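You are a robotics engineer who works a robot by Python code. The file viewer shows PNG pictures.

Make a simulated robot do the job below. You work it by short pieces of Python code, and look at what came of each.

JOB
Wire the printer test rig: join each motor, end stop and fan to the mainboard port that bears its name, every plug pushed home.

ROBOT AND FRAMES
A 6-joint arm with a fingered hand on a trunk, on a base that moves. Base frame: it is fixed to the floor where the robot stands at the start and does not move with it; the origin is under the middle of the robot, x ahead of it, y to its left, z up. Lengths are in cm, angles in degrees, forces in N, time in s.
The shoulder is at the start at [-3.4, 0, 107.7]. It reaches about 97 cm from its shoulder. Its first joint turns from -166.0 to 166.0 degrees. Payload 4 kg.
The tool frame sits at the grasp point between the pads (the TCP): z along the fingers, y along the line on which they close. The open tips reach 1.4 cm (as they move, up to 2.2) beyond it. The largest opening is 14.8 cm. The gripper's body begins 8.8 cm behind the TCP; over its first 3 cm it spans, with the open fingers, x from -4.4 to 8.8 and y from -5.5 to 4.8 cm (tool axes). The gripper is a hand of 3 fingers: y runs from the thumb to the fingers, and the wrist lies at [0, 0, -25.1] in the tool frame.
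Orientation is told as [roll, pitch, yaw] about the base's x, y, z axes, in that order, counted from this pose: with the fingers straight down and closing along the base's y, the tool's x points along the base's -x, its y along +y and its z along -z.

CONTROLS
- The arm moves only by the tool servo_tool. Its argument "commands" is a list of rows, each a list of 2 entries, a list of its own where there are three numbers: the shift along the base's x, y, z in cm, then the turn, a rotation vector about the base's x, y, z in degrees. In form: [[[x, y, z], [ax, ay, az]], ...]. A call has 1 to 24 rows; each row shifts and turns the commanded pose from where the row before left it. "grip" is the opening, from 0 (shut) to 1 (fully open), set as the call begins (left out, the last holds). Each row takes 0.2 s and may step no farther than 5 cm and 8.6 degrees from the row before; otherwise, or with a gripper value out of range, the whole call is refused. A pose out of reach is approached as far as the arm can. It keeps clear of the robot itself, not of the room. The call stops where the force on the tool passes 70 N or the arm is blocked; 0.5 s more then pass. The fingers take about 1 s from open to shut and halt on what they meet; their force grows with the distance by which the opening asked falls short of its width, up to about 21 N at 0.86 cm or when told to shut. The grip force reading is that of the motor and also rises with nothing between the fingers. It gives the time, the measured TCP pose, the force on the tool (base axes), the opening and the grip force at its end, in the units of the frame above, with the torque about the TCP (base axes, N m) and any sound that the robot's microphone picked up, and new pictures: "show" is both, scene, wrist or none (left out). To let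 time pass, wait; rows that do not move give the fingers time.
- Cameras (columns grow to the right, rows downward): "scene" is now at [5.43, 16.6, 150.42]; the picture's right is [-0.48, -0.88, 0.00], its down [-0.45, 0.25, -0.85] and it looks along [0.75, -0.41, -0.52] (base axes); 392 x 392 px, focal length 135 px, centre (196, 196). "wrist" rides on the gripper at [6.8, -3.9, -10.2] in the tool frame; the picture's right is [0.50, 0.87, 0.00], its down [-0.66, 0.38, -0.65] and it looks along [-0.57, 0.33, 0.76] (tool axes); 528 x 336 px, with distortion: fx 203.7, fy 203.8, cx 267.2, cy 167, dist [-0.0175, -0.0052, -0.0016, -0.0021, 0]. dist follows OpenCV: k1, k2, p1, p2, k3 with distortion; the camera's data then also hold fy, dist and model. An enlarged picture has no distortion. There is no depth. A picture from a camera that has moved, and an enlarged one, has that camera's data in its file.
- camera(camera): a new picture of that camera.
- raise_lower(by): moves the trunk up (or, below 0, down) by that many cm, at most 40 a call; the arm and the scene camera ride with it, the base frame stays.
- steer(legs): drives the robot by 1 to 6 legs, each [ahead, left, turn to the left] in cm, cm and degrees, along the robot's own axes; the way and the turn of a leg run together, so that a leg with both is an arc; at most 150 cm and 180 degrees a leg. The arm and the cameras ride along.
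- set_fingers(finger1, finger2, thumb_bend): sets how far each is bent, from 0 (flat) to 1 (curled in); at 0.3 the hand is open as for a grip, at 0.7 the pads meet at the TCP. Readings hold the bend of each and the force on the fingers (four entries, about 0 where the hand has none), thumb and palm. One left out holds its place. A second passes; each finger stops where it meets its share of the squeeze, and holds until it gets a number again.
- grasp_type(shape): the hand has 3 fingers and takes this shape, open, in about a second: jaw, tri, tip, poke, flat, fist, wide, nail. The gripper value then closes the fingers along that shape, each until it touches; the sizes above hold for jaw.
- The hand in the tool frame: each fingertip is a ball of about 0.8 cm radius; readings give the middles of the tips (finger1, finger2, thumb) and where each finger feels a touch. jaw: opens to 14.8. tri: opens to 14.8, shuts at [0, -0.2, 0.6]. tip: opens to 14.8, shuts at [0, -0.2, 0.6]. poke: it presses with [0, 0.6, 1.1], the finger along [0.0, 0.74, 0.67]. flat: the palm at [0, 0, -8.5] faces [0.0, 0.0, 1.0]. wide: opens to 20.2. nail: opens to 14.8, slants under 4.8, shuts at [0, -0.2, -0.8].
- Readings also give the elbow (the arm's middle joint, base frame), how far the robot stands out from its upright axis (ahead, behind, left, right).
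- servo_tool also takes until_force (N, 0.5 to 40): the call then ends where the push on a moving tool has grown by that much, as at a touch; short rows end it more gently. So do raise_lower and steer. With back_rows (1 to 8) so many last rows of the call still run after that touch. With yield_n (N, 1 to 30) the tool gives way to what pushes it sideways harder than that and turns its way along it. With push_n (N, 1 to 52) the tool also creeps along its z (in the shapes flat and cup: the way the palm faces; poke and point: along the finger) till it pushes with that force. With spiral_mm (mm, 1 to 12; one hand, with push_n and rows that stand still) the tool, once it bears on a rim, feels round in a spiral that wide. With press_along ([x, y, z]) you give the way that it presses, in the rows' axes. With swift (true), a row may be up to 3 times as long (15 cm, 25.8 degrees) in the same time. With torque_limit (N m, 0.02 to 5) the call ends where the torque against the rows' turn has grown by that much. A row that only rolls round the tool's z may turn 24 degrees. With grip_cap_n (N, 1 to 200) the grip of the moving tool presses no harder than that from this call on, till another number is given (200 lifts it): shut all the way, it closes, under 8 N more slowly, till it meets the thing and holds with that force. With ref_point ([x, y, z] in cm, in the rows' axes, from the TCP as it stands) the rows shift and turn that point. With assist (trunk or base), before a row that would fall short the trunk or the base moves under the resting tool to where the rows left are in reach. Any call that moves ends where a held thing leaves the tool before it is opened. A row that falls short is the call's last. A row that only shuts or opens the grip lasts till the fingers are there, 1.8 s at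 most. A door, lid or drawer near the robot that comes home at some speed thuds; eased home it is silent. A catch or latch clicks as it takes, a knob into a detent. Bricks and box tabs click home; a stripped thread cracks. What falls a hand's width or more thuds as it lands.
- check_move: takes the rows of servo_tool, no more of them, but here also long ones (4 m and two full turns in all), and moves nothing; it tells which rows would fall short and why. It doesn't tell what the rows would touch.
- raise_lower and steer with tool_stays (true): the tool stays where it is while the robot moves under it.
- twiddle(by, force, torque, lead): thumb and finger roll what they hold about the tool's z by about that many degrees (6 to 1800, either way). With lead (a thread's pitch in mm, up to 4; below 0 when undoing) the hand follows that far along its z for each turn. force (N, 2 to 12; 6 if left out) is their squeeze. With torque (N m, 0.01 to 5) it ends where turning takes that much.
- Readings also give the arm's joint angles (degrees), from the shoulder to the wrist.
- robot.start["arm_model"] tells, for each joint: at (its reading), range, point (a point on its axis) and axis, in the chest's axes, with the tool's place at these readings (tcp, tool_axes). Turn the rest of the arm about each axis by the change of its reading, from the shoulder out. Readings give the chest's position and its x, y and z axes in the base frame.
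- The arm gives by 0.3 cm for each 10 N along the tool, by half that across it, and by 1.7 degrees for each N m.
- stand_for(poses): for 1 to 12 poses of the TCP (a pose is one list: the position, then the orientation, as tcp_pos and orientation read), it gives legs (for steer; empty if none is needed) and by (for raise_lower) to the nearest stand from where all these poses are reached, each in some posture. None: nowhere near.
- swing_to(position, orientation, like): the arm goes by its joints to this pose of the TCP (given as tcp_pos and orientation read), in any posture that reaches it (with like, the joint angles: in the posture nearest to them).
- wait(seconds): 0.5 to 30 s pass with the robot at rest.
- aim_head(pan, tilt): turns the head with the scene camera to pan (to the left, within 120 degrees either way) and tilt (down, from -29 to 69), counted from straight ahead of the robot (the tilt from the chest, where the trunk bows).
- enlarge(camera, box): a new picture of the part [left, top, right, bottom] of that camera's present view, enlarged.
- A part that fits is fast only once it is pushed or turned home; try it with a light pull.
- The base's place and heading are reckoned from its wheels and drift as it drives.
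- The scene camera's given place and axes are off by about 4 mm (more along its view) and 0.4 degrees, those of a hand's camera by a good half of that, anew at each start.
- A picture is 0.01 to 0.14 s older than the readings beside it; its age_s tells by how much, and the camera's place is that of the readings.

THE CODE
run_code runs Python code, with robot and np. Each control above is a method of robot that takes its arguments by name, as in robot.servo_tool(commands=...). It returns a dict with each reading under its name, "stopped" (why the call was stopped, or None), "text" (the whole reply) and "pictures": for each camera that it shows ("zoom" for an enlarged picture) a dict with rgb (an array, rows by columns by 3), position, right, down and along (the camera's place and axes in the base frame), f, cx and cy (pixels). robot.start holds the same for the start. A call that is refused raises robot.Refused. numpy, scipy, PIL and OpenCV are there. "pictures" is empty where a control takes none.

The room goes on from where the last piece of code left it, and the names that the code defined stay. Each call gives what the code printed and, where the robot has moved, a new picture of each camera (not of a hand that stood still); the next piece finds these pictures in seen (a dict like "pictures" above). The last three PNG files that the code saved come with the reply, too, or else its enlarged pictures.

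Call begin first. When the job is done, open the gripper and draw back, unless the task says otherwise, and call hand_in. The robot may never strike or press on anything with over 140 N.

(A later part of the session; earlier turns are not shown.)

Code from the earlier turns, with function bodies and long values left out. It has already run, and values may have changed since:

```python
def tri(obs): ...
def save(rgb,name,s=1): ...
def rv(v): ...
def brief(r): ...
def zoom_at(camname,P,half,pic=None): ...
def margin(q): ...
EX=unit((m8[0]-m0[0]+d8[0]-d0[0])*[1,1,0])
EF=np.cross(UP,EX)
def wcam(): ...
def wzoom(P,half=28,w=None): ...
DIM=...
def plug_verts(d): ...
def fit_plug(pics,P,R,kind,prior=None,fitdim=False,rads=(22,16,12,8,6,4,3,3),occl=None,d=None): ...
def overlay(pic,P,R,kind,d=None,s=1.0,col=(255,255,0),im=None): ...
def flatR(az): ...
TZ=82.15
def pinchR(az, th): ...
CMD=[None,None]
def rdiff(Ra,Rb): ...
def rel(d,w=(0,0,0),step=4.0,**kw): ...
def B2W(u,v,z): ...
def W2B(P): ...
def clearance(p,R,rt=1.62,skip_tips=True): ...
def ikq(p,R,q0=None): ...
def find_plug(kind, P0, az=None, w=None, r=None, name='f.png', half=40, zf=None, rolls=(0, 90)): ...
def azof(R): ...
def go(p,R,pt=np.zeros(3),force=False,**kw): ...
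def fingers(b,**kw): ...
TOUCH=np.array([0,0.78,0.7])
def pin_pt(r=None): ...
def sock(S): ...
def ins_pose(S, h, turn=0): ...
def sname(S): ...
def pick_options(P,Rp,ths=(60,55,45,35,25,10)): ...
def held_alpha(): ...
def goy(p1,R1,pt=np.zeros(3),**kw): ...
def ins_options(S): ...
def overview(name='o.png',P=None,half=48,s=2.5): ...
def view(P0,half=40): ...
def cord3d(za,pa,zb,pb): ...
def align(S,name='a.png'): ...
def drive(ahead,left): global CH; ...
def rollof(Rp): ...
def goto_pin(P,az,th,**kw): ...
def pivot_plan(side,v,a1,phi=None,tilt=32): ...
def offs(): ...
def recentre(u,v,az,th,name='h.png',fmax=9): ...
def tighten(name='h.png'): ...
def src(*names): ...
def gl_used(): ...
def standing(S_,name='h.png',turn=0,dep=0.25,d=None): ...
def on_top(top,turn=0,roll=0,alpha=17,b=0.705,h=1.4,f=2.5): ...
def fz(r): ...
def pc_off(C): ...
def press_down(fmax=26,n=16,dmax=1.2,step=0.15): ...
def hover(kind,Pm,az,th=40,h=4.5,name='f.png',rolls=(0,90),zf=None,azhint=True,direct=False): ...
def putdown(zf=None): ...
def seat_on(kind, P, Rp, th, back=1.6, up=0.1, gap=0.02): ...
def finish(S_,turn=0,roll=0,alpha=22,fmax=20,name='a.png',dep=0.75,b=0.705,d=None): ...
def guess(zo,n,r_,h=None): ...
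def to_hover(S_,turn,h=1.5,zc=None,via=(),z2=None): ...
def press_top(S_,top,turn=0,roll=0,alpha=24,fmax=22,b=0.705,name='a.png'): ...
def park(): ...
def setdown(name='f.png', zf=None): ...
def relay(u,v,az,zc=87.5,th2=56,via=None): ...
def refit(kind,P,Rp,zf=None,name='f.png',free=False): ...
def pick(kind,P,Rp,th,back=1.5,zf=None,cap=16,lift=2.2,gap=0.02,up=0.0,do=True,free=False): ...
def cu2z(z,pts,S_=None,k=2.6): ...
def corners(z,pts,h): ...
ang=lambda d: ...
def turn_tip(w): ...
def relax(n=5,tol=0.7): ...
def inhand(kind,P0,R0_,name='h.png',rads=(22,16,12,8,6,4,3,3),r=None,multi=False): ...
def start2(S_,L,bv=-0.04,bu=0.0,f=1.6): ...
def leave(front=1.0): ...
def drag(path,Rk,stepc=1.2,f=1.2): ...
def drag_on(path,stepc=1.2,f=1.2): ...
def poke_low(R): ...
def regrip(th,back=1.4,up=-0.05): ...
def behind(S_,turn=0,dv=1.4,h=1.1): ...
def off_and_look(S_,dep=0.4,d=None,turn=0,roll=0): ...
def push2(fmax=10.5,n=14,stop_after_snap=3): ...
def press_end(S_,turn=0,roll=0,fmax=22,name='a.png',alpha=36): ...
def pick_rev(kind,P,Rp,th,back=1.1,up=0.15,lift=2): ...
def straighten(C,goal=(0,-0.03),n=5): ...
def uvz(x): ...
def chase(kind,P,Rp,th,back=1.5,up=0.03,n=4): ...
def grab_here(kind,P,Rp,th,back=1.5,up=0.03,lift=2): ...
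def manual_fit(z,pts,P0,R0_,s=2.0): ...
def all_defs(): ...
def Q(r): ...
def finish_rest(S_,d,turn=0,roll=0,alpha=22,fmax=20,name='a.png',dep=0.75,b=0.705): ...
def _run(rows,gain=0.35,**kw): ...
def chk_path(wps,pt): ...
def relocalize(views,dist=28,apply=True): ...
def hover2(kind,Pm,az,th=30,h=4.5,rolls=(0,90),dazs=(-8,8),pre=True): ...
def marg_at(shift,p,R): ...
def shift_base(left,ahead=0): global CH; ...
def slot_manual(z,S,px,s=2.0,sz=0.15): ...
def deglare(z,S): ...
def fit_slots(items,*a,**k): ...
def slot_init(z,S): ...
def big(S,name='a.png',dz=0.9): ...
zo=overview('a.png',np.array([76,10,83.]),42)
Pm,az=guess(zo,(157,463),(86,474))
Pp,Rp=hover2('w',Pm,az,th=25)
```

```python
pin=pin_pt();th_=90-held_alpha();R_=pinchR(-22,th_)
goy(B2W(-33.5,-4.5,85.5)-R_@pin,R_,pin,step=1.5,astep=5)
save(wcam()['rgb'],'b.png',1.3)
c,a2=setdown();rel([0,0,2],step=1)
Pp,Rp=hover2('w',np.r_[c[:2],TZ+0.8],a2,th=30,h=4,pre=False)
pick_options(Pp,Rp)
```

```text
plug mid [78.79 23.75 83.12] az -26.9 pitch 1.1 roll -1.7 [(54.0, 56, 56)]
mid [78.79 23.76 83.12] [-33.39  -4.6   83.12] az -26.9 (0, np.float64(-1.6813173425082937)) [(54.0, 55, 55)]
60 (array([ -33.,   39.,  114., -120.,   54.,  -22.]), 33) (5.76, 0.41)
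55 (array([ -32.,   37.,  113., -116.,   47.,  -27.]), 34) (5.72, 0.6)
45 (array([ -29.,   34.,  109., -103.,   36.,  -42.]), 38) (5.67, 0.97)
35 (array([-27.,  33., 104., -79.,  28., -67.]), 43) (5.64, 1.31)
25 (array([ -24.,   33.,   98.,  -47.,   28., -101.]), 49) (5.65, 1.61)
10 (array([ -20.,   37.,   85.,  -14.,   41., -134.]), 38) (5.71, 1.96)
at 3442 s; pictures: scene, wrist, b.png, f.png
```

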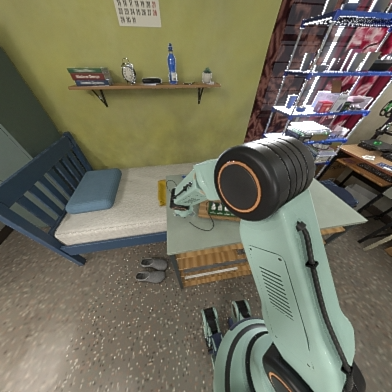

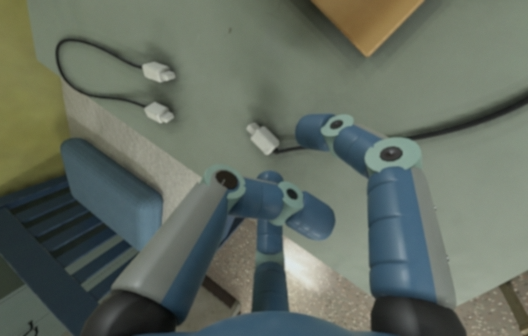

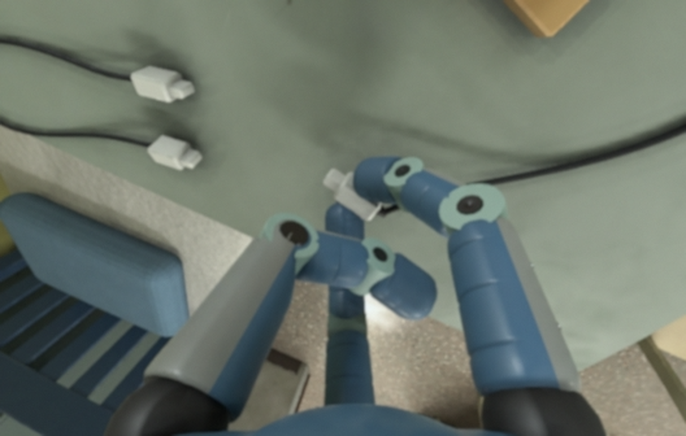

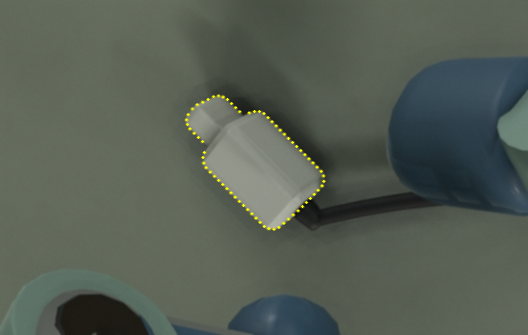

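```python
P2,R2=pick('w',Pp,Rp,55,back=1.4,up=0.03)
tighten();tighten()
ins_options(('D',3))
```

```text
touch in plug [-1.34  0.01 -0.06] z 83.05 [[1.76, 1.12, 0.67], [-1.82, 0.99, 0.58]]
refit [-33.45  -4.82  83.11] az -26.3 (51.0, 52, 72)
touch in plug [-1.15 -0.05 -0.02]
b 0.671 [[1.27, 0.43, 0.54], [-1.05, 0.28, 0.49]] [6.1, 6.0]
in hand alpha 37.2 off [-0.  -3.4  2.3] pinch in plug [-1.49  0.06  0.1 ] [(46.0, 55, 95)] N [6.1, 6.0] 
skew (0.14, 0.16)
3459.7 skew (-0.03, 0.0) [[1.2, 0.09, 0.42], [-1.11, 0.12, 0.42]] [9.1, 9.1] [0.69, 0.7]
in hand alpha 39.4 off [-0.  -2.4  2.8] pinch in plug [-1.55  0.08  0.17] [(46.0, 57, 97)] N [9.2, 9.1] 
3461.7 skew (-0.03, 0.0) [[1.2, 0.09, 0.42], [-1.11, 0.12, 0.42]] [10.2, 10.3] [0.69, 0.7]
in hand alpha 39.7 off [ 0.  -2.   2.6] pinch in plug [-1.54  0.08  0.13] [(49.0, 57, 97)] N [10.3, 10.3] 
0 (array([  11.,   31.,  101., -155.,    2.,  159.]), 9) (1.2, 5.72) thumb side [ 0.  -0.8]
180 None (-0.81, 5.72) thumb side [-0.   0.8]
at 3462 s; pictures: scene, wrist, f.png, h.png
```

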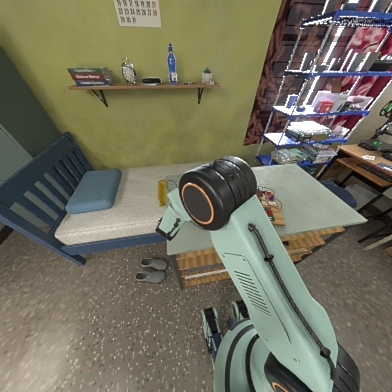

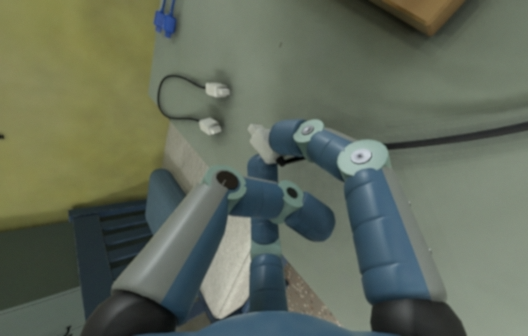

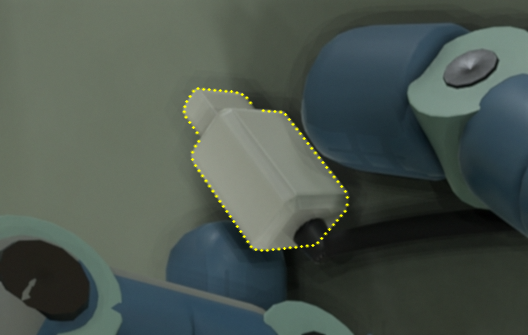

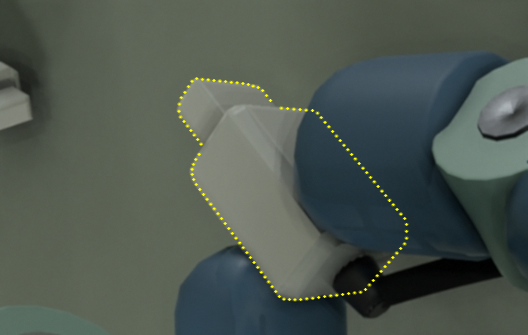

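```python
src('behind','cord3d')
pin=pin_pt()
for az_,th_,T_ in ((-30,45,[78,22,89]),(-60,0,[76,18,96]),(-170,-10,[72,12,102])):
    R_=pinchR(az_,th_);r=goy(np.array(T_,float)-R_@pin,R_,pin,step=1.5,astep=5)
zA=zoom_at('scene',B2W(-5,9,88),22)
r=shift_base(-24)
zB=zoom_at('scene',B2W(-5,9,88),22)
save(zA['rgb'],'a.png',2.2);save(zB['rgb'],'b.png',2.2)
ins_options(('D',3))
```

```text
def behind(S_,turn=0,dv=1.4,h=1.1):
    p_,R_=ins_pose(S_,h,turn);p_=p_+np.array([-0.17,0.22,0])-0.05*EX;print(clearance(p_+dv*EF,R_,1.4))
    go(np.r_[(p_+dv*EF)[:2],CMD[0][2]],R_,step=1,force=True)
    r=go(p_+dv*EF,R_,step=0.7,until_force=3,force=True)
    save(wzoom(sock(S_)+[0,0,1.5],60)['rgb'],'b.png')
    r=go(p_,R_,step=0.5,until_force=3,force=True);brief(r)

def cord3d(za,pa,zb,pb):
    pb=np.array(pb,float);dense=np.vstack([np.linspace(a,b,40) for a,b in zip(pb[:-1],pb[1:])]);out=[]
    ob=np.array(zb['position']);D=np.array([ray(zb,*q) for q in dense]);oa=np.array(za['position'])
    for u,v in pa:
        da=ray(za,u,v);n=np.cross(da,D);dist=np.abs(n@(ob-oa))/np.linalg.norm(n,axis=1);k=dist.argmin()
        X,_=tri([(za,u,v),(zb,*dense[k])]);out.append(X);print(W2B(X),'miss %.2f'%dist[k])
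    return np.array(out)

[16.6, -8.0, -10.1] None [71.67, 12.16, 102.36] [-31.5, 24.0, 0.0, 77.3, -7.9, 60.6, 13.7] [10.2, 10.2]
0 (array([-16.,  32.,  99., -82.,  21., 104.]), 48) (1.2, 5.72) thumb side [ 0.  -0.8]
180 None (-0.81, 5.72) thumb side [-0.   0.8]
at 3478 s; pictures: scene, wrist, a.png, b.png
```

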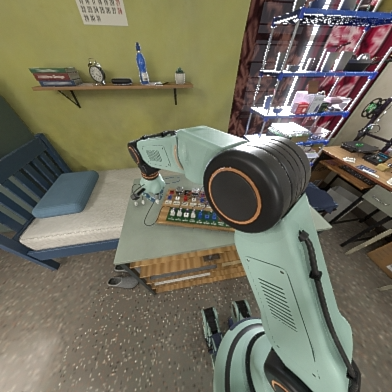

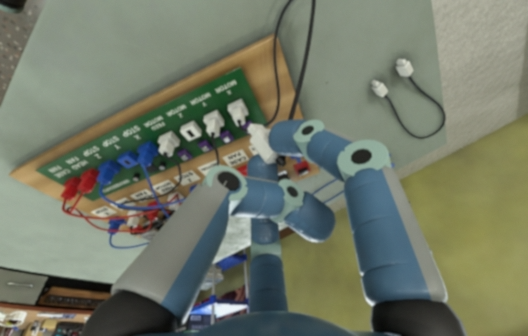

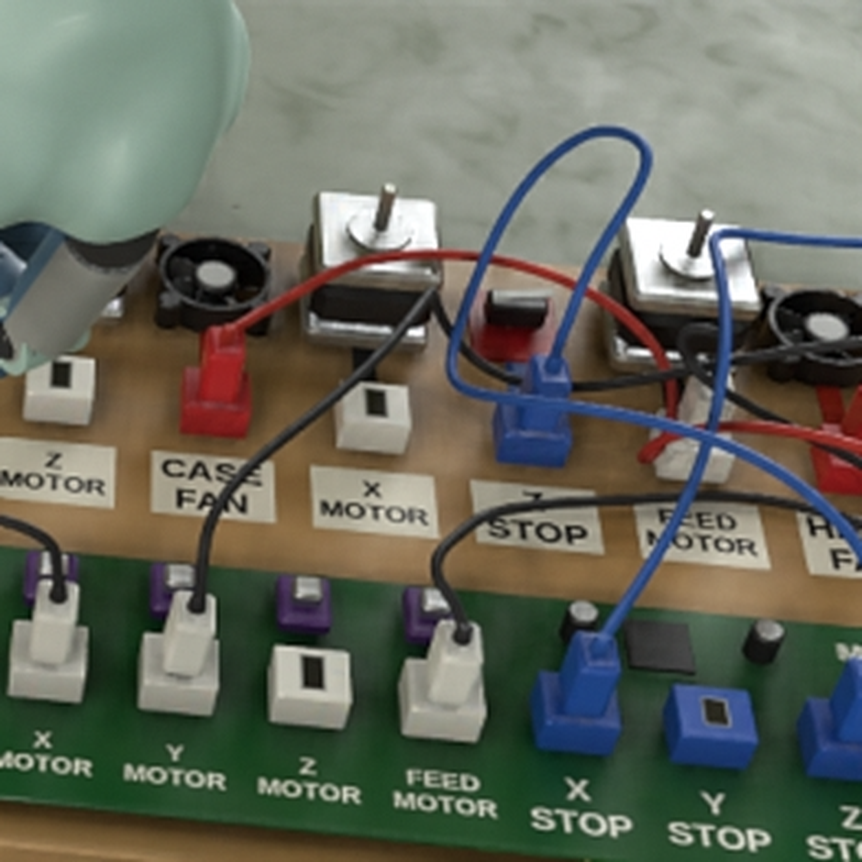

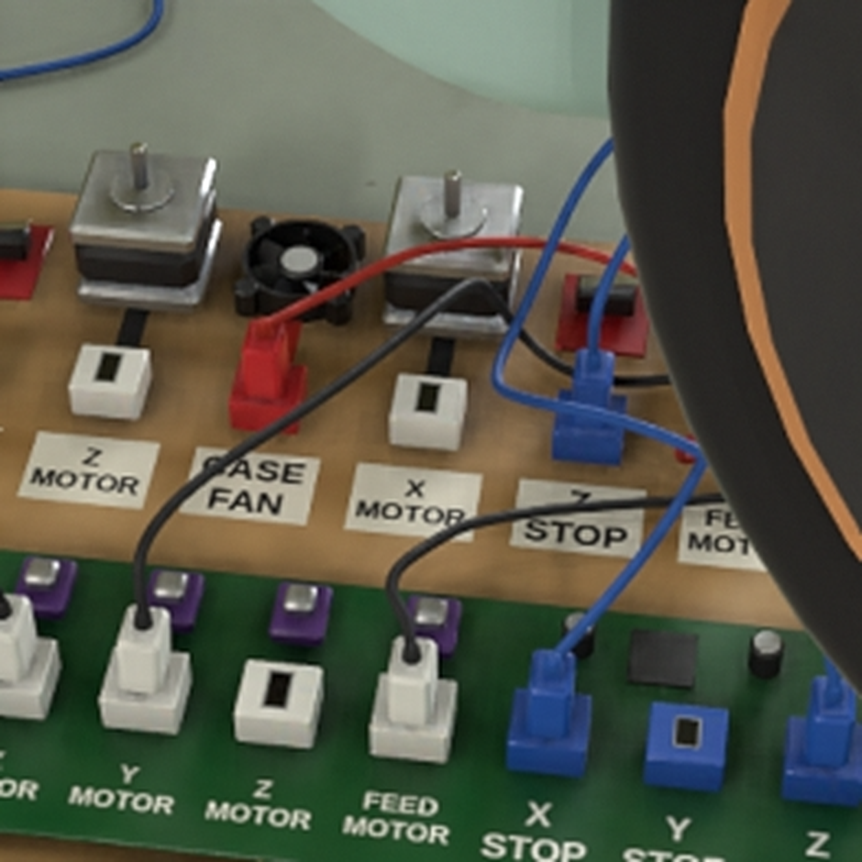

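```python
s_=2.2
X_,e_=tri([(zA,375/s_,402/s_),(zB,428/s_,397/s_)]);print('slot D3',W2B(X_),e_)
X_,e_=tri([(zA,313/s_,672/s_),(zB,278/s_,689/s_)]);print('slot M2',W2B(X_),e_)
print('black')
f_=lambda L:[(u/s_,v/s_) for u,v in L]
_=cord3d(zA,f_([(203,560),(225,495),(280,440),(340,392),(395,335),(437,288)]),zB,f_([(143,610),(141,560),(160,515),(210,468),(280,425),(350,378),(420,320),(460,290),(480,283)]))
_=cord3d(zA,f_([(445,320),(470,355),(500,376)]),zB,f_([(480,283),(500,305),(525,342),(560,368),(580,375)]))
print('red')
_=cord3d(zA,f_([(260,312),(320,280),(370,261)]),zB,f_([(262,322),(320,298),(380,265),(440,246),(500,242)]))
print('blue')
_=cord3d(zA,f_([(455,385),(460,325),(495,235),(540,160)]),zB,f_([(540,402),(505,392),(498,370),(515,320),(550,240),(590,165),(612,142)]))
save(wcam()['rgb'],'a.png')
```

```text
slot D3 [-5.99 12.92 85.08] [array([0.2, 1.2]), array([-0.1, -1.4])]
slot M2 [-8.46  0.27 85.81] [array([0.3, 1.6]), array([-0.2, -1.7])]
black
[-12.22   0.87  89.7 ] miss 0.01
[-11.65   3.07  90.2 ] miss 0.01
[-9.94  6.   89.8 ] miss 0.01
[-8.05  8.5  89.65] miss 0.01
[-6.2  11.58 89.44] miss 0.00
[-4.56 14.68 88.7 ] miss 0.26
[-3.95 15.29 86.99] miss 0.01
[-3.03 14.53 86.21] miss 0.01
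[-2.01 14.05 85.83] miss 0.01
red
[-9.87 15.91 86.06] miss 0.00
[-7.95 17.04 86.73] miss 0.00
[-6.29 17.87 87.  ] miss 0.09
blue
[-3.67 12.81 86.41] miss 0.01
[-3.39 15.45 86.67] miss 0.02
[-2.34 18.45 88.18] miss 0.01
[-1.   20.68 89.71] miss 0.08
at 3478 s; pictures: a.png
```

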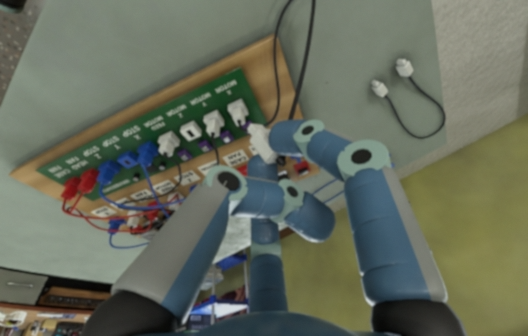

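```python
S=('D',3);print(sname(S))
r=to_hover(S,0,h=6.5,zc=103,via=[B2W(-9,6,102)],z2=98)
p_,R_=ins_pose(S,1.4,0);off_=-1.6*EX+0.9*EF
print(clearance(p_+off_,R_,1.4))
go(np.r_[(p_+off_)[:2],CMD[0][2]],R_,step=1,force=True)
save(wcam()['rgb'],'b.png',1.5)
r=go(p_+off_,R_,step=0.6,until_force=3,force=True);brief(r)
save(wzoom(sock(S)+[0,0,1.5],60)['rgb'],'a.png',1.5)
```

```text
X MOTOR
in-hand fit poor, kept the old pose [(29.0, 46, 99)]
(1.76, 7.62)
tcp [81.92, -7.98, 89.35] o [39.9, -0.2, -114.5] F [0.0, -0.8, 0.2] w 3.7 gf 9.9 J [-16.8, 32.5, 0.0, 94.6, -72.6, 22.8, 94.2] stop None
at 3488 s; pictures: scene, wrist, b.png, a.png
```

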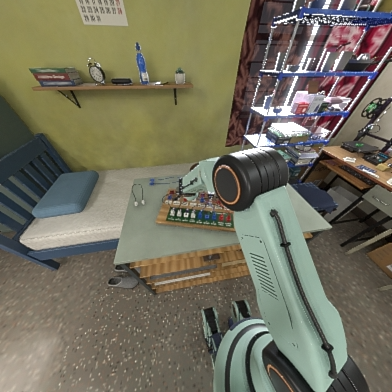

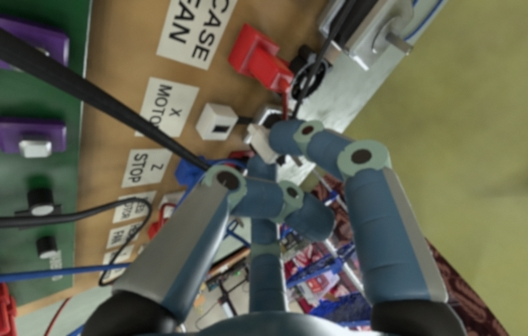

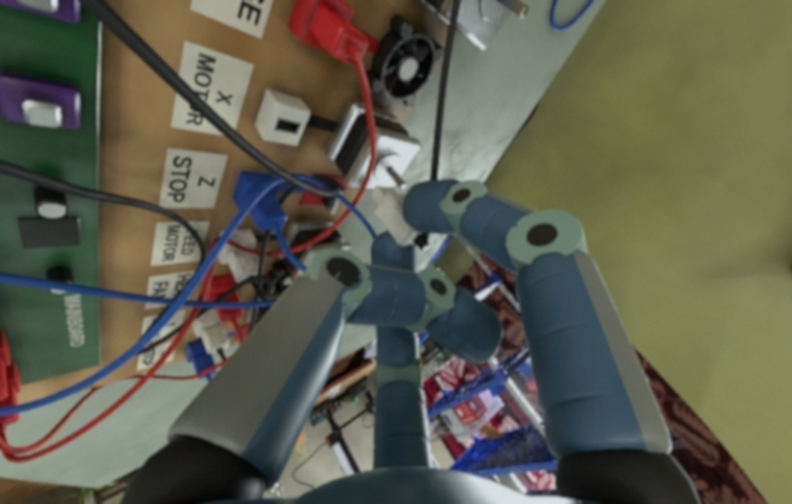

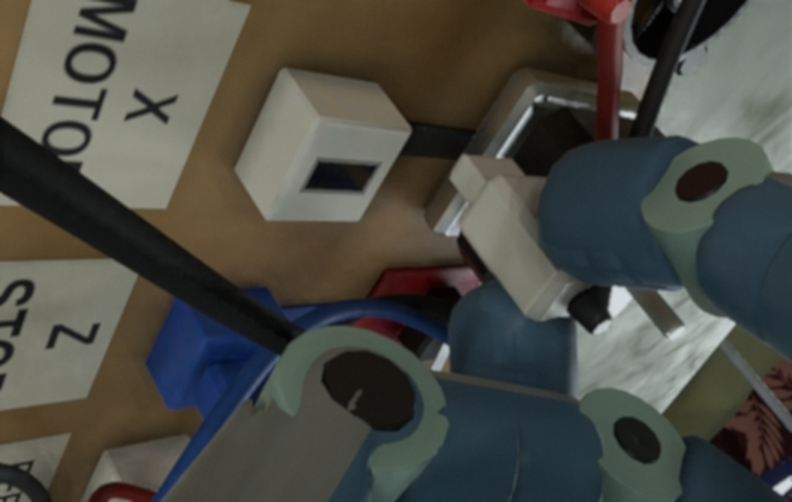

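```python
r=go(p_+np.array([-0.1,0.15,0]),R_,step=0.5,until_force=3,force=True);brief(r)
L=align(S,'h.png')
zq=big(S)
```

```text
tcp [80.33, -9.01, 89.56] o [39.9, -0.1, -114.4] F [0.0, -0.1, -0.4] w 3.7 gf 10.0 J [-16.0, 30.4, 0.0, 98.8, -77.6, 21.5, 99.0] stop None
tip-slot [0.11 0.22 1.43] rot [-0.1  0.4  0.3] alpha 39.9 plug (38.0, 42, 77) slots [(36, 36)] init 0.94 shift [-0.18  0.2  -0.11]
tip-slot [ 0.03 -0.05  0.73] rot [-0.5 -0.2  0.1] alpha 40.3 plug (30.0, 33, 77) slots [(36, 36)] init 0.94 shift [-0.2   0.23 -0.09]
at 3491 s; pictures: scene, wrist, h.png, a.png
```

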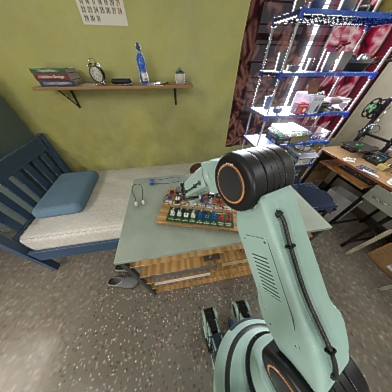

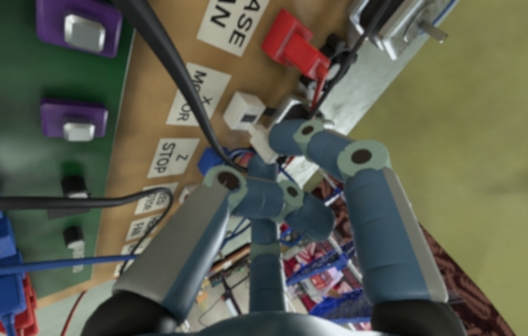

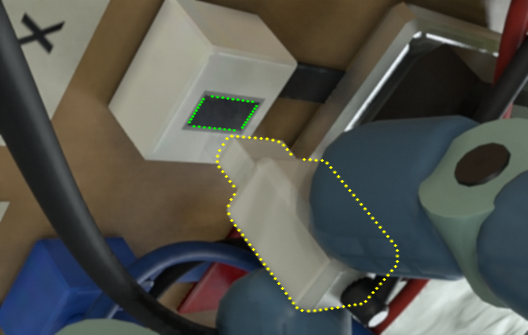

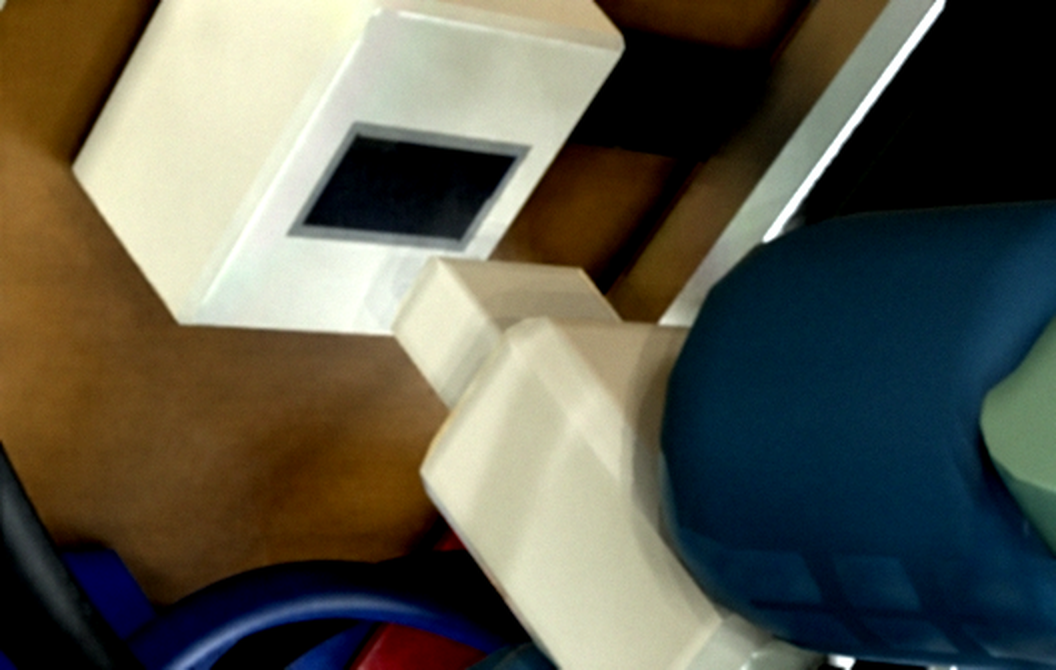

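```python
z=start2(S,L,bv=-0.02);zq=big(S)
```

```text
push [(87.76, 2.1)] F uv [-0.2  0.2] skew (-0.03, 0.01) [10.5, 10.4]
beyond rim by 0.06
at 3494 s; pictures: scene, wrist, a.png
```

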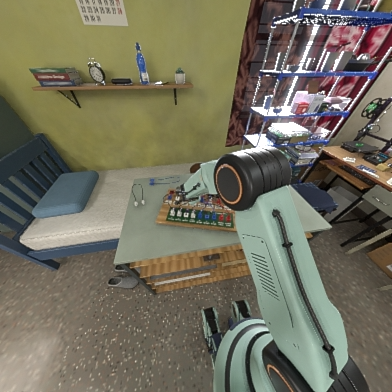

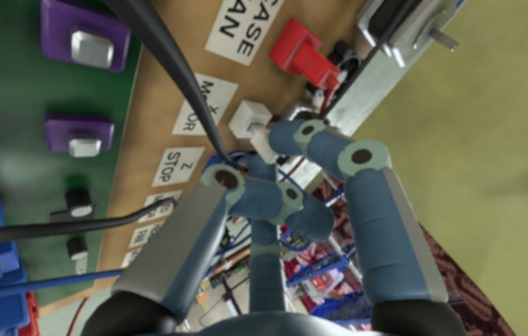

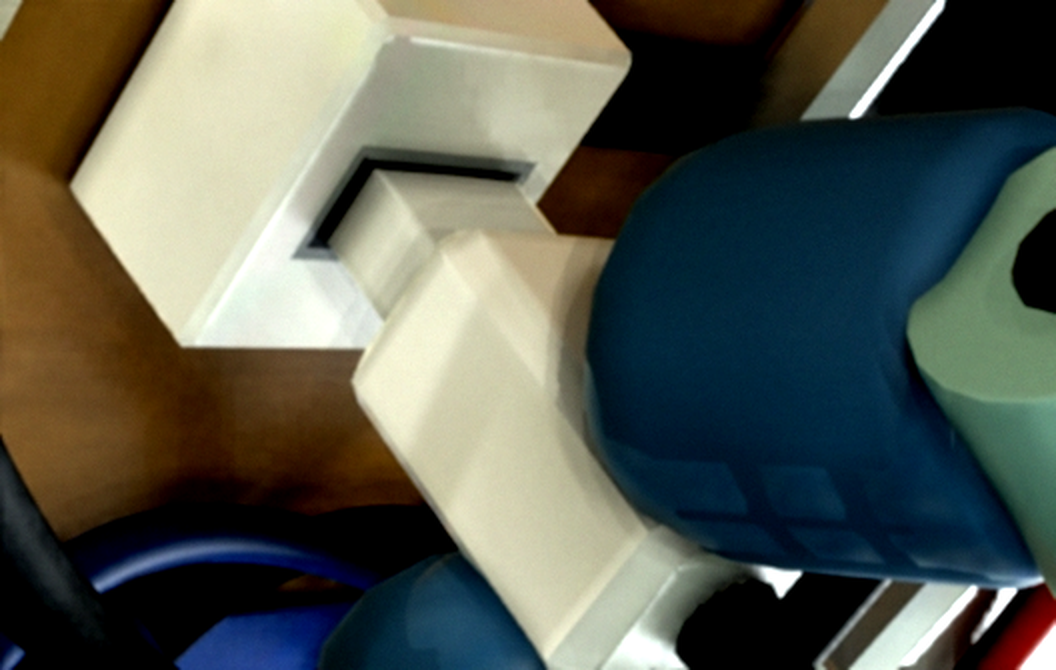

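```python
sn=push2(5.0,6,2);zq=big(S)
```

```text
push [(87.7, 3.4, -0.3), (87.66, 4.5, -0.8), (87.7, 6.3, -1.5)] F uv [-0.2 -1.5] skew (-0.03, 0.01) [11.2, 11.5] no snap
at 3497 s; pictures: scene, wrist, a.png
```

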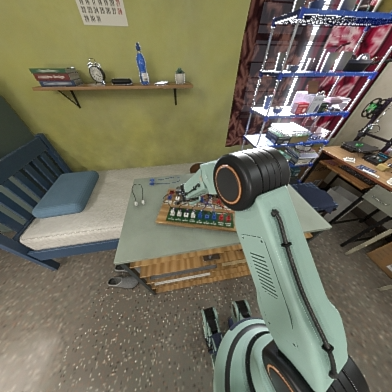

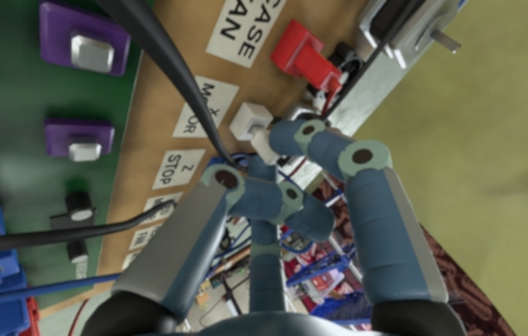

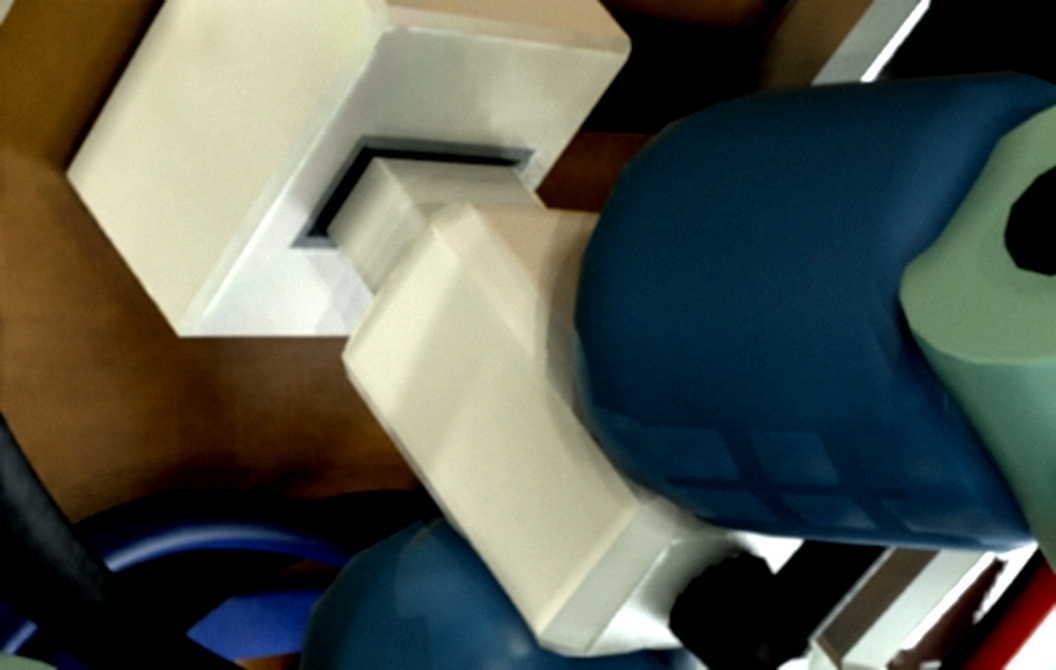

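```python
rel(-0.05*EF,gain=0)
sn=push2(10.3,12,2);zq=big(S)
```

```text
[ heard: snap ]
push [(87.63, 5.8, -0.7), (87.62, 6.2, -0.9), (87.58, 8.0, -2.2), (87.5, 8.5, -1.3), (87.35, 7.7, -1.2), (87.43, 9.0, -1.6), (87.24, 9.6, -1.7), (87.15, 8.0, -1.2), (86.99, 7.3, -1.3), (86.94, 7.9, -1.5), (86.9, 9.8, -0.7)] F uv [-0.1 -0.7] skew (0.05, -0.06) [11.9, 11.7] snap
at 3509 s; pictures: scene, wrist, a.png
```

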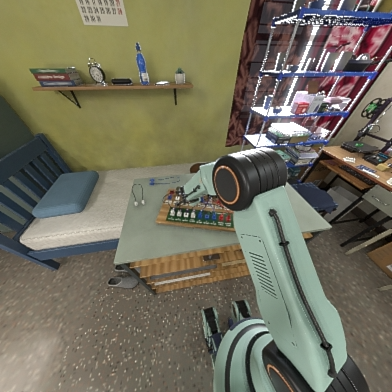

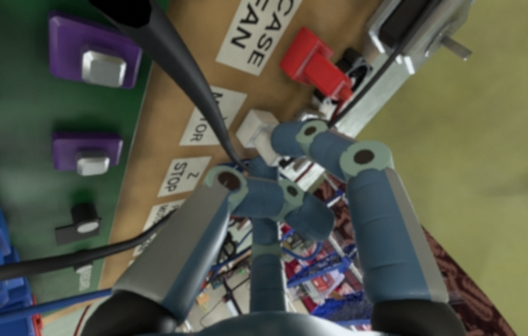

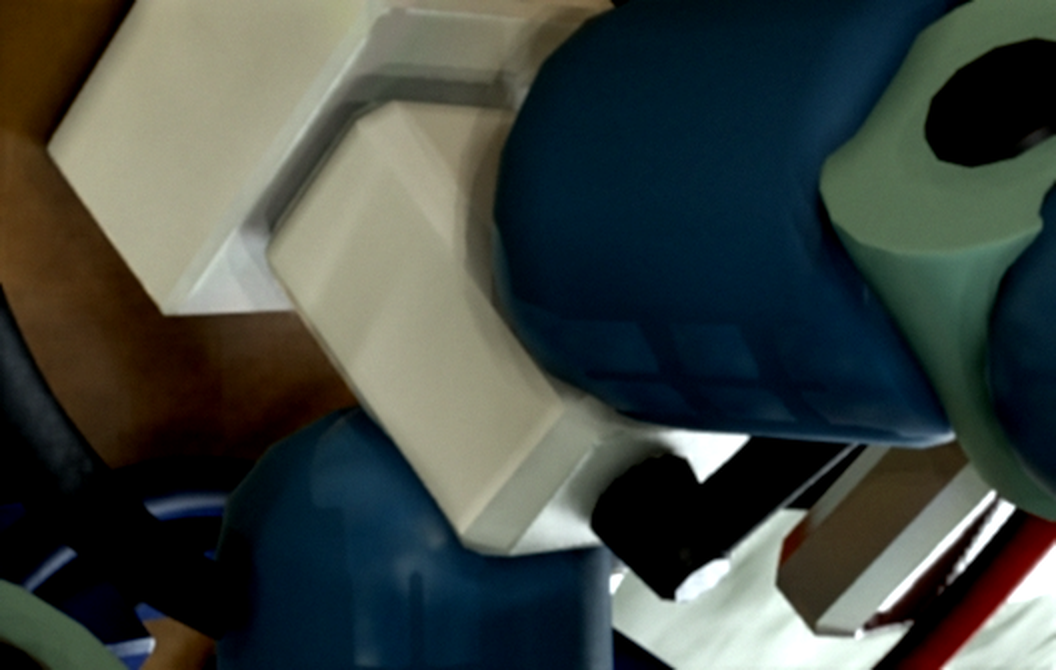

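```python
finish(S,alpha=24,fmax=17,d=np.array([-0.18,0.21,0]))
```

```text
hand-based minus vision-based top [-0.05  0.18]
[[0.8, 0.45, 0.61], [-0.68, 0.47, 0.54]] [0.0, 0.0]
touch True PC-top [0.03 0.04 0.75] [-0.1, -0.2, 2.2] [[0.75, 0.55, 0.51], [-0.68, 0.47, 0.54]] [0.0, 0.1]
[(0.1, 2.9), (0.07, 3.8), (0.12, 6.6), (0.33, 11.9), (0.14, 13.3), (0.44, 12.1), (0.39, 14.8), (0.4, 17.7)] Fuv [2.  0.5] [[0.99, 0.54, 0.68], [-0.71, 0.25, 0.71]] [12.4, 9.7]
[-0.08 -0.1   0.35]
at 3542 s; pictures: scene, wrist, b.png, a.png
```

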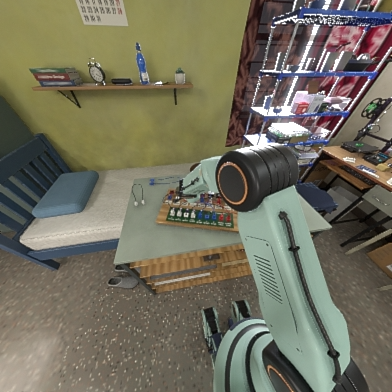

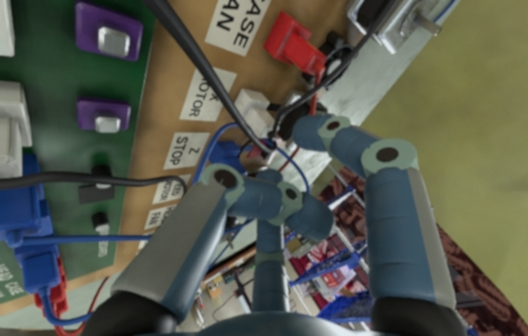

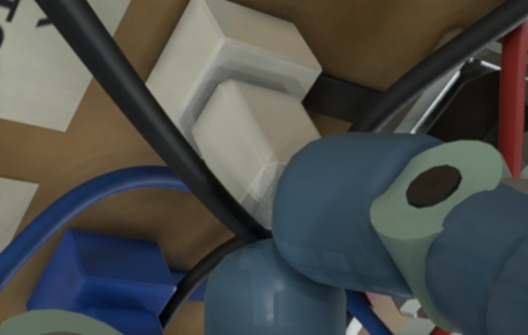

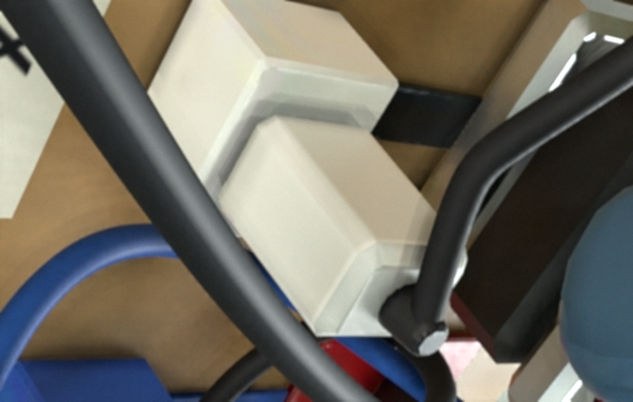

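```python
leave()
zo=overview('a.png',np.array([86,8,84.]),40)
```

```text
at 3553 s; pictures: scene, wrist, b.png, a.png
```

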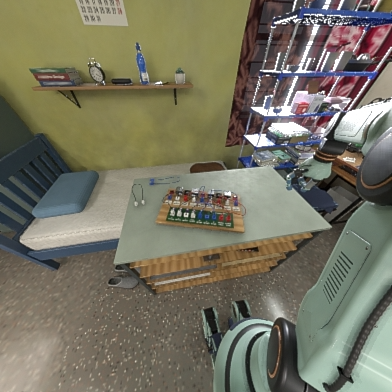

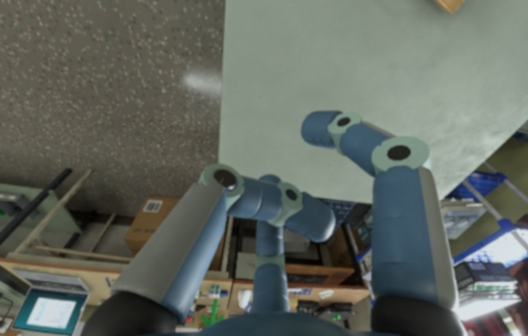

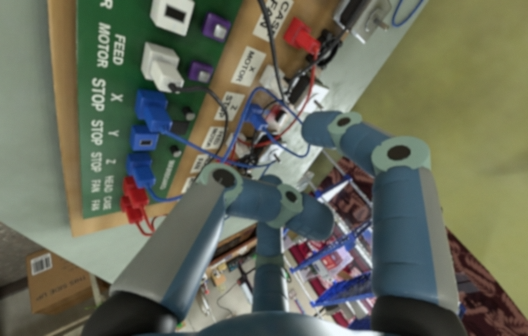

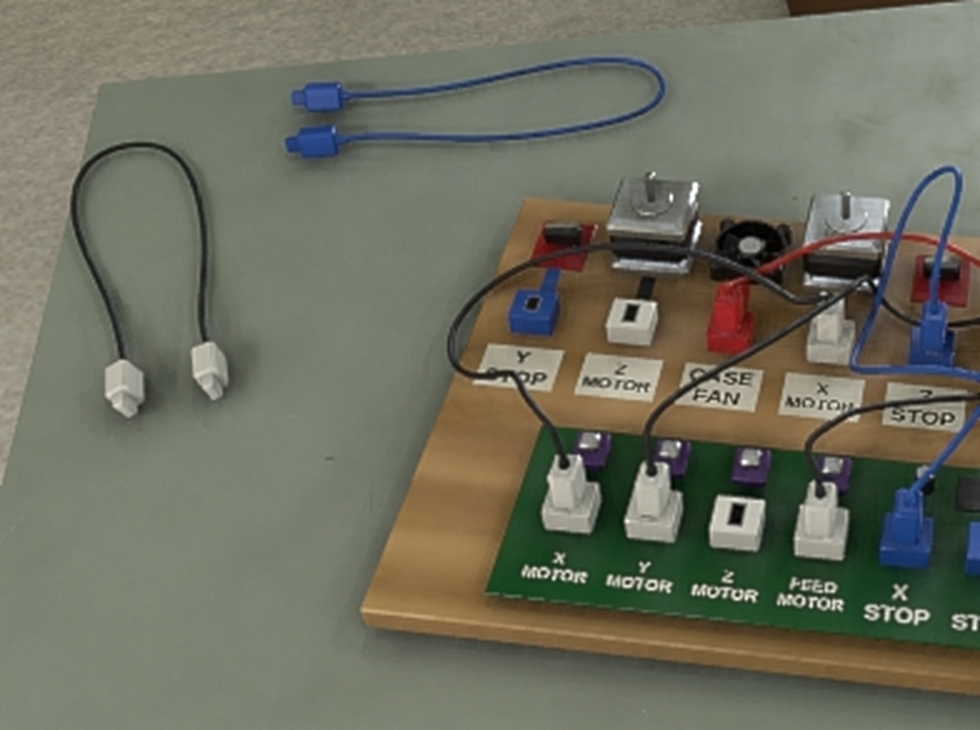

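```python
zA=zoom_at('scene',B2W(-17,9,87),20)
r=drive(0,24)
zB=zoom_at('scene',B2W(-17,9,87),20)
save(np.hstack([zA['rgb'],zB['rgb']]),'b.png',1.6)
zo=overview('a.png',np.array([96,15,83.]),34)
```

```text
[21.32, 15.11, -9.6] None [44.8, 30.6, 34.7, 37.5]
at 3555 s; pictures: scene, wrist, b.png, a.png
```

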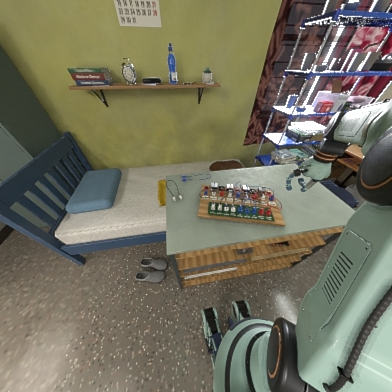

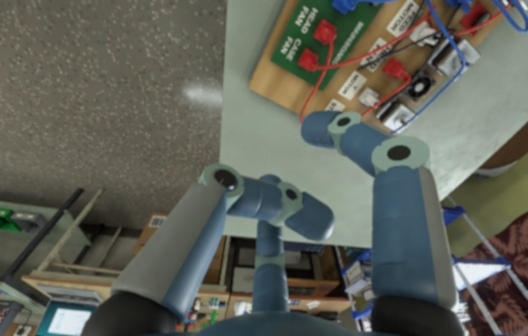

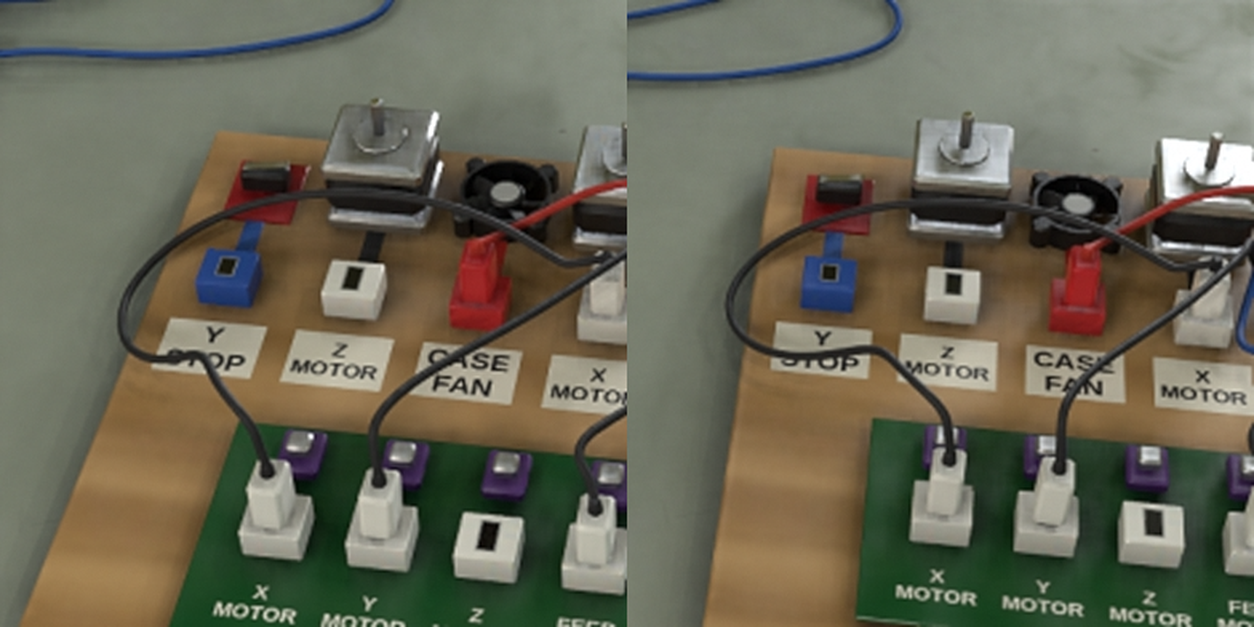

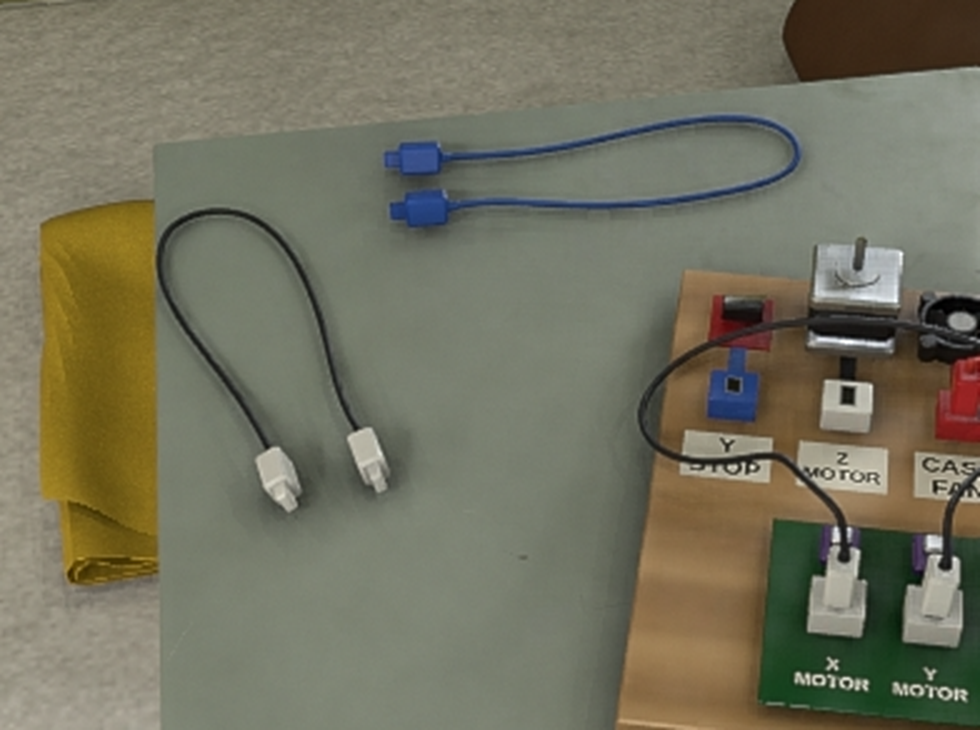

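```python
s_=1.6;f_=lambda L:[(u/s_,v/s_) for u,v in L];g_=lambda L:[((u-627)/s_,v/s_) for u,v in L]
X_,e_=tri([(zA,352/s_,277/s_),(zB,(953-627)/s_,283/s_)]);print('slot D1',W2B(X_),e_)
_=cord3d(zA,f_([(255,445),(225,395),(205,362)]),zB,g_([(948,450),(945,420),(925,385),(895,360),(875,349)]))
_=cord3d(zA,f_([(127,340),(125,300),(165,252),(230,212),(290,197)]),zB,g_([(790,353),(750,342),(731,310),(745,272),(790,238),(840,215),(900,204),(950,201)]))
_=cord3d(zA,f_([(440,203),(500,228),(545,255)]),zB,g_([(990,201),(1040,207),(1090,224),(1140,250),(1175,266)]))
Pm,az=guess(zo,(378,487),(362,435))
for th_ in (10,0,-10,-20,-30):
    R_=pinchR(az,th_);print(th_,[None if q_ is None else (q_.round(),round(margin(q_))) for q_ in (ikq(Pm+[0,0,h_]-R_@TOUCH,R_) for h_ in (0,8))])
save(zo['rgb'],'a.png')
```

```text
slot D1 [-16.5   12.97  85.  ] [array([-0.2, -1.3]), array([0.2, 1.3])]
[-16.55   0.31  89.34] miss 0.01
[-17.45   0.73  91.36] miss 0.00
[-18.77   2.59  90.82] miss 0.00
[-24.15   7.71  85.66] miss 0.01
[-25.63  11.25  84.02] miss 0.01
[-24.97  14.45  83.71] miss 0.00
[-22.51  16.17  84.71] miss 0.00
[-21.8   21.52  80.63] miss 0.01
[-12.68  13.45  89.08] miss 0.01
[-10.26  13.12  88.35] miss 0.01
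[-8.23 11.72 88.51] miss 0.01
guess [92.06 21.78 82.85] [-37.83   8.06  82.85] 177
10 [None, None]
0 [None, None]
-10 [(array([-15.,  57.,  44.,  -5.,  59.,  10.]), 42), (array([-16.,  53.,  40.,  -5.,  68.,  10.]), 38)]
-20 [(array([-16.,  49.,  63.,  -9.,  38.,  15.]), 61), (array([-16.,  43.,  61.,  -8.,  46.,  13.]), 59)]
-30 [(array([-16.,  45.,  76., -21.,  20.,  27.]), 71), (array([-17.,  38.,  75., -16.,  28.,  21.]), 72)]
at 3555 s; pictures: a.png
```

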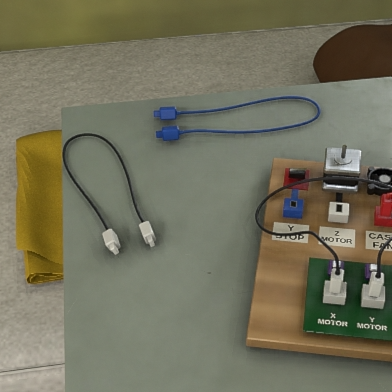

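```python
def hover3(kind,Pm,az,th=30,rolls=(0,90),dazs=(-8,8),pre=5,dist=5.0,rev=False):
    R=pinchR(az+(180 if rev else 0),th);Pm=np.array(Pm,float);fingers(0.605)
    p=Pm-R@(TOUCH+np.array([-2,-0.2,5.0])*dist/5)
    if pre: goy(p+[0,0,pre],R,TOUCH,step=3)
    goy(p,R,TOUCH)
    return locate(kind,Pm,az,rolls,dazs)
def locate(kind,Pm,az,rolls=(0,90),dazs=(-8,8)):
    try: P,Rp=find_plug(kind,Pm,az,name=None,rolls=rolls);M=P-1.1*Rp[:,0]
    except Exception as e: print(e);M=Pm
    if np.linalg.norm((M-Pm)[:2])>1.6:M=Pm
    vw=view(Pm);res=[]
    for M_ in (M,Pm):
        M_=np.r_[M_[:2],TZ+0.85]
        for da in dazs:
            for ro in rolls:
                Rp=flatR(az+da)@rv([ro,0,0]);P=M_+1.1*Rp[:,0]
                pr=lambda Pn,Rn: np.r_[((np.vstack(plug_verts(DIM[kind]))@Rn.T+Pn)[:,2].min()-TZ-0.1)/0.12,rdiff(Rn,Rp)/25,Rn[2,0]/0.15]
                res.append(fit_plug([vw[0]],P,Rp,kind,prior=pr,rads=(36,26,18,10,6,3),occl=vw[1]))
    f=max(res,key=lambda f:f[3][0][0]/f[3][0][2]);P,Rp=f[:2]
    if Rp[2,2]<-0.5 or (abs(Rp[2,2])<=0.5 and Rp[2,1]<0):Rp=Rp@rv([180,0,0])
    print('mid',P-1.1*Rp[:,0],W2B(P-1.1*Rp[:,0]),'az %.1f'%azof(Rp),rollof(Rp),f[3]);save(overlay(vw[0],P,Rp,kind),'f.png')
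    return P,Rp
goy(np.array([70,10,106.]),pinchR(177,0),step=3.5)
Pp,Rp=hover3('w',Pm,az,th=-14,pre=8)
```

```text
plug mid [91.47 21.36 83.15] az 178.9 pitch 0.3 roll 11.4 [(52.0, 52, 52)]
mid [91.48 21.34 83.13] [-37.17   7.75  83.13] az 179.0 (0, np.float64(11.09870470402737)) [(52.0, 52, 52)]
at 3564 s; pictures: scene, wrist, f.png
```

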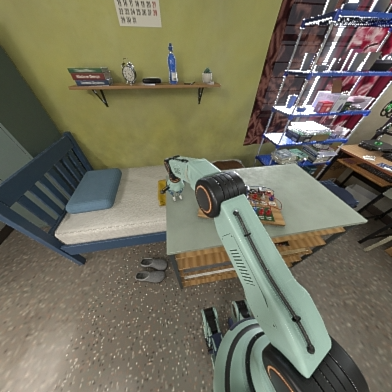

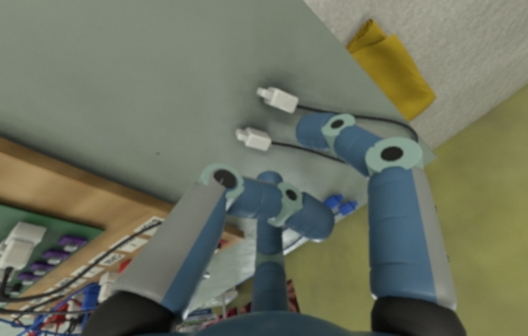

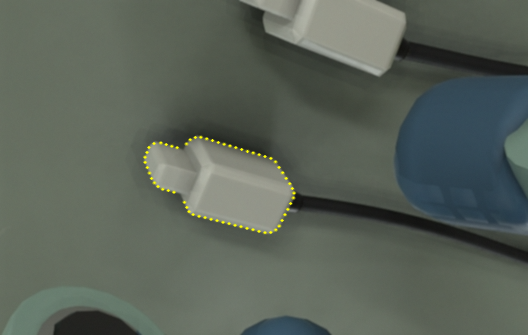

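```python
P2,R2=pick('w',Pp,Rp,-14,back=1.2,up=0.05,lift=2)
save(wcam()['rgb'],'b.png')
```

```text
touch in plug [-1.13  0.   -0.02] z 83.11 [[1.86, 0.93, 0.57], [-1.83, 0.97, 0.61]]
refit [-37.23   7.79  83.23] az 178.8 (54.0, 55, 74)
touch in plug [-1.13  0.01 -0.09]
b 0.672 [[1.1, 0.24, 0.43], [-1.22, 0.2, 0.39]] [6.6, 6.5]
in hand alpha 112.2 off [ 0.  -0.6  1.2] pinch in plug [-1.05  0.06 -0.02] [(53.0, 61, 99)] N [6.6, 6.6] 
skew (0.04, 0.04)
at 3580 s; pictures: scene, wrist, f.png, h.png, b.png
```

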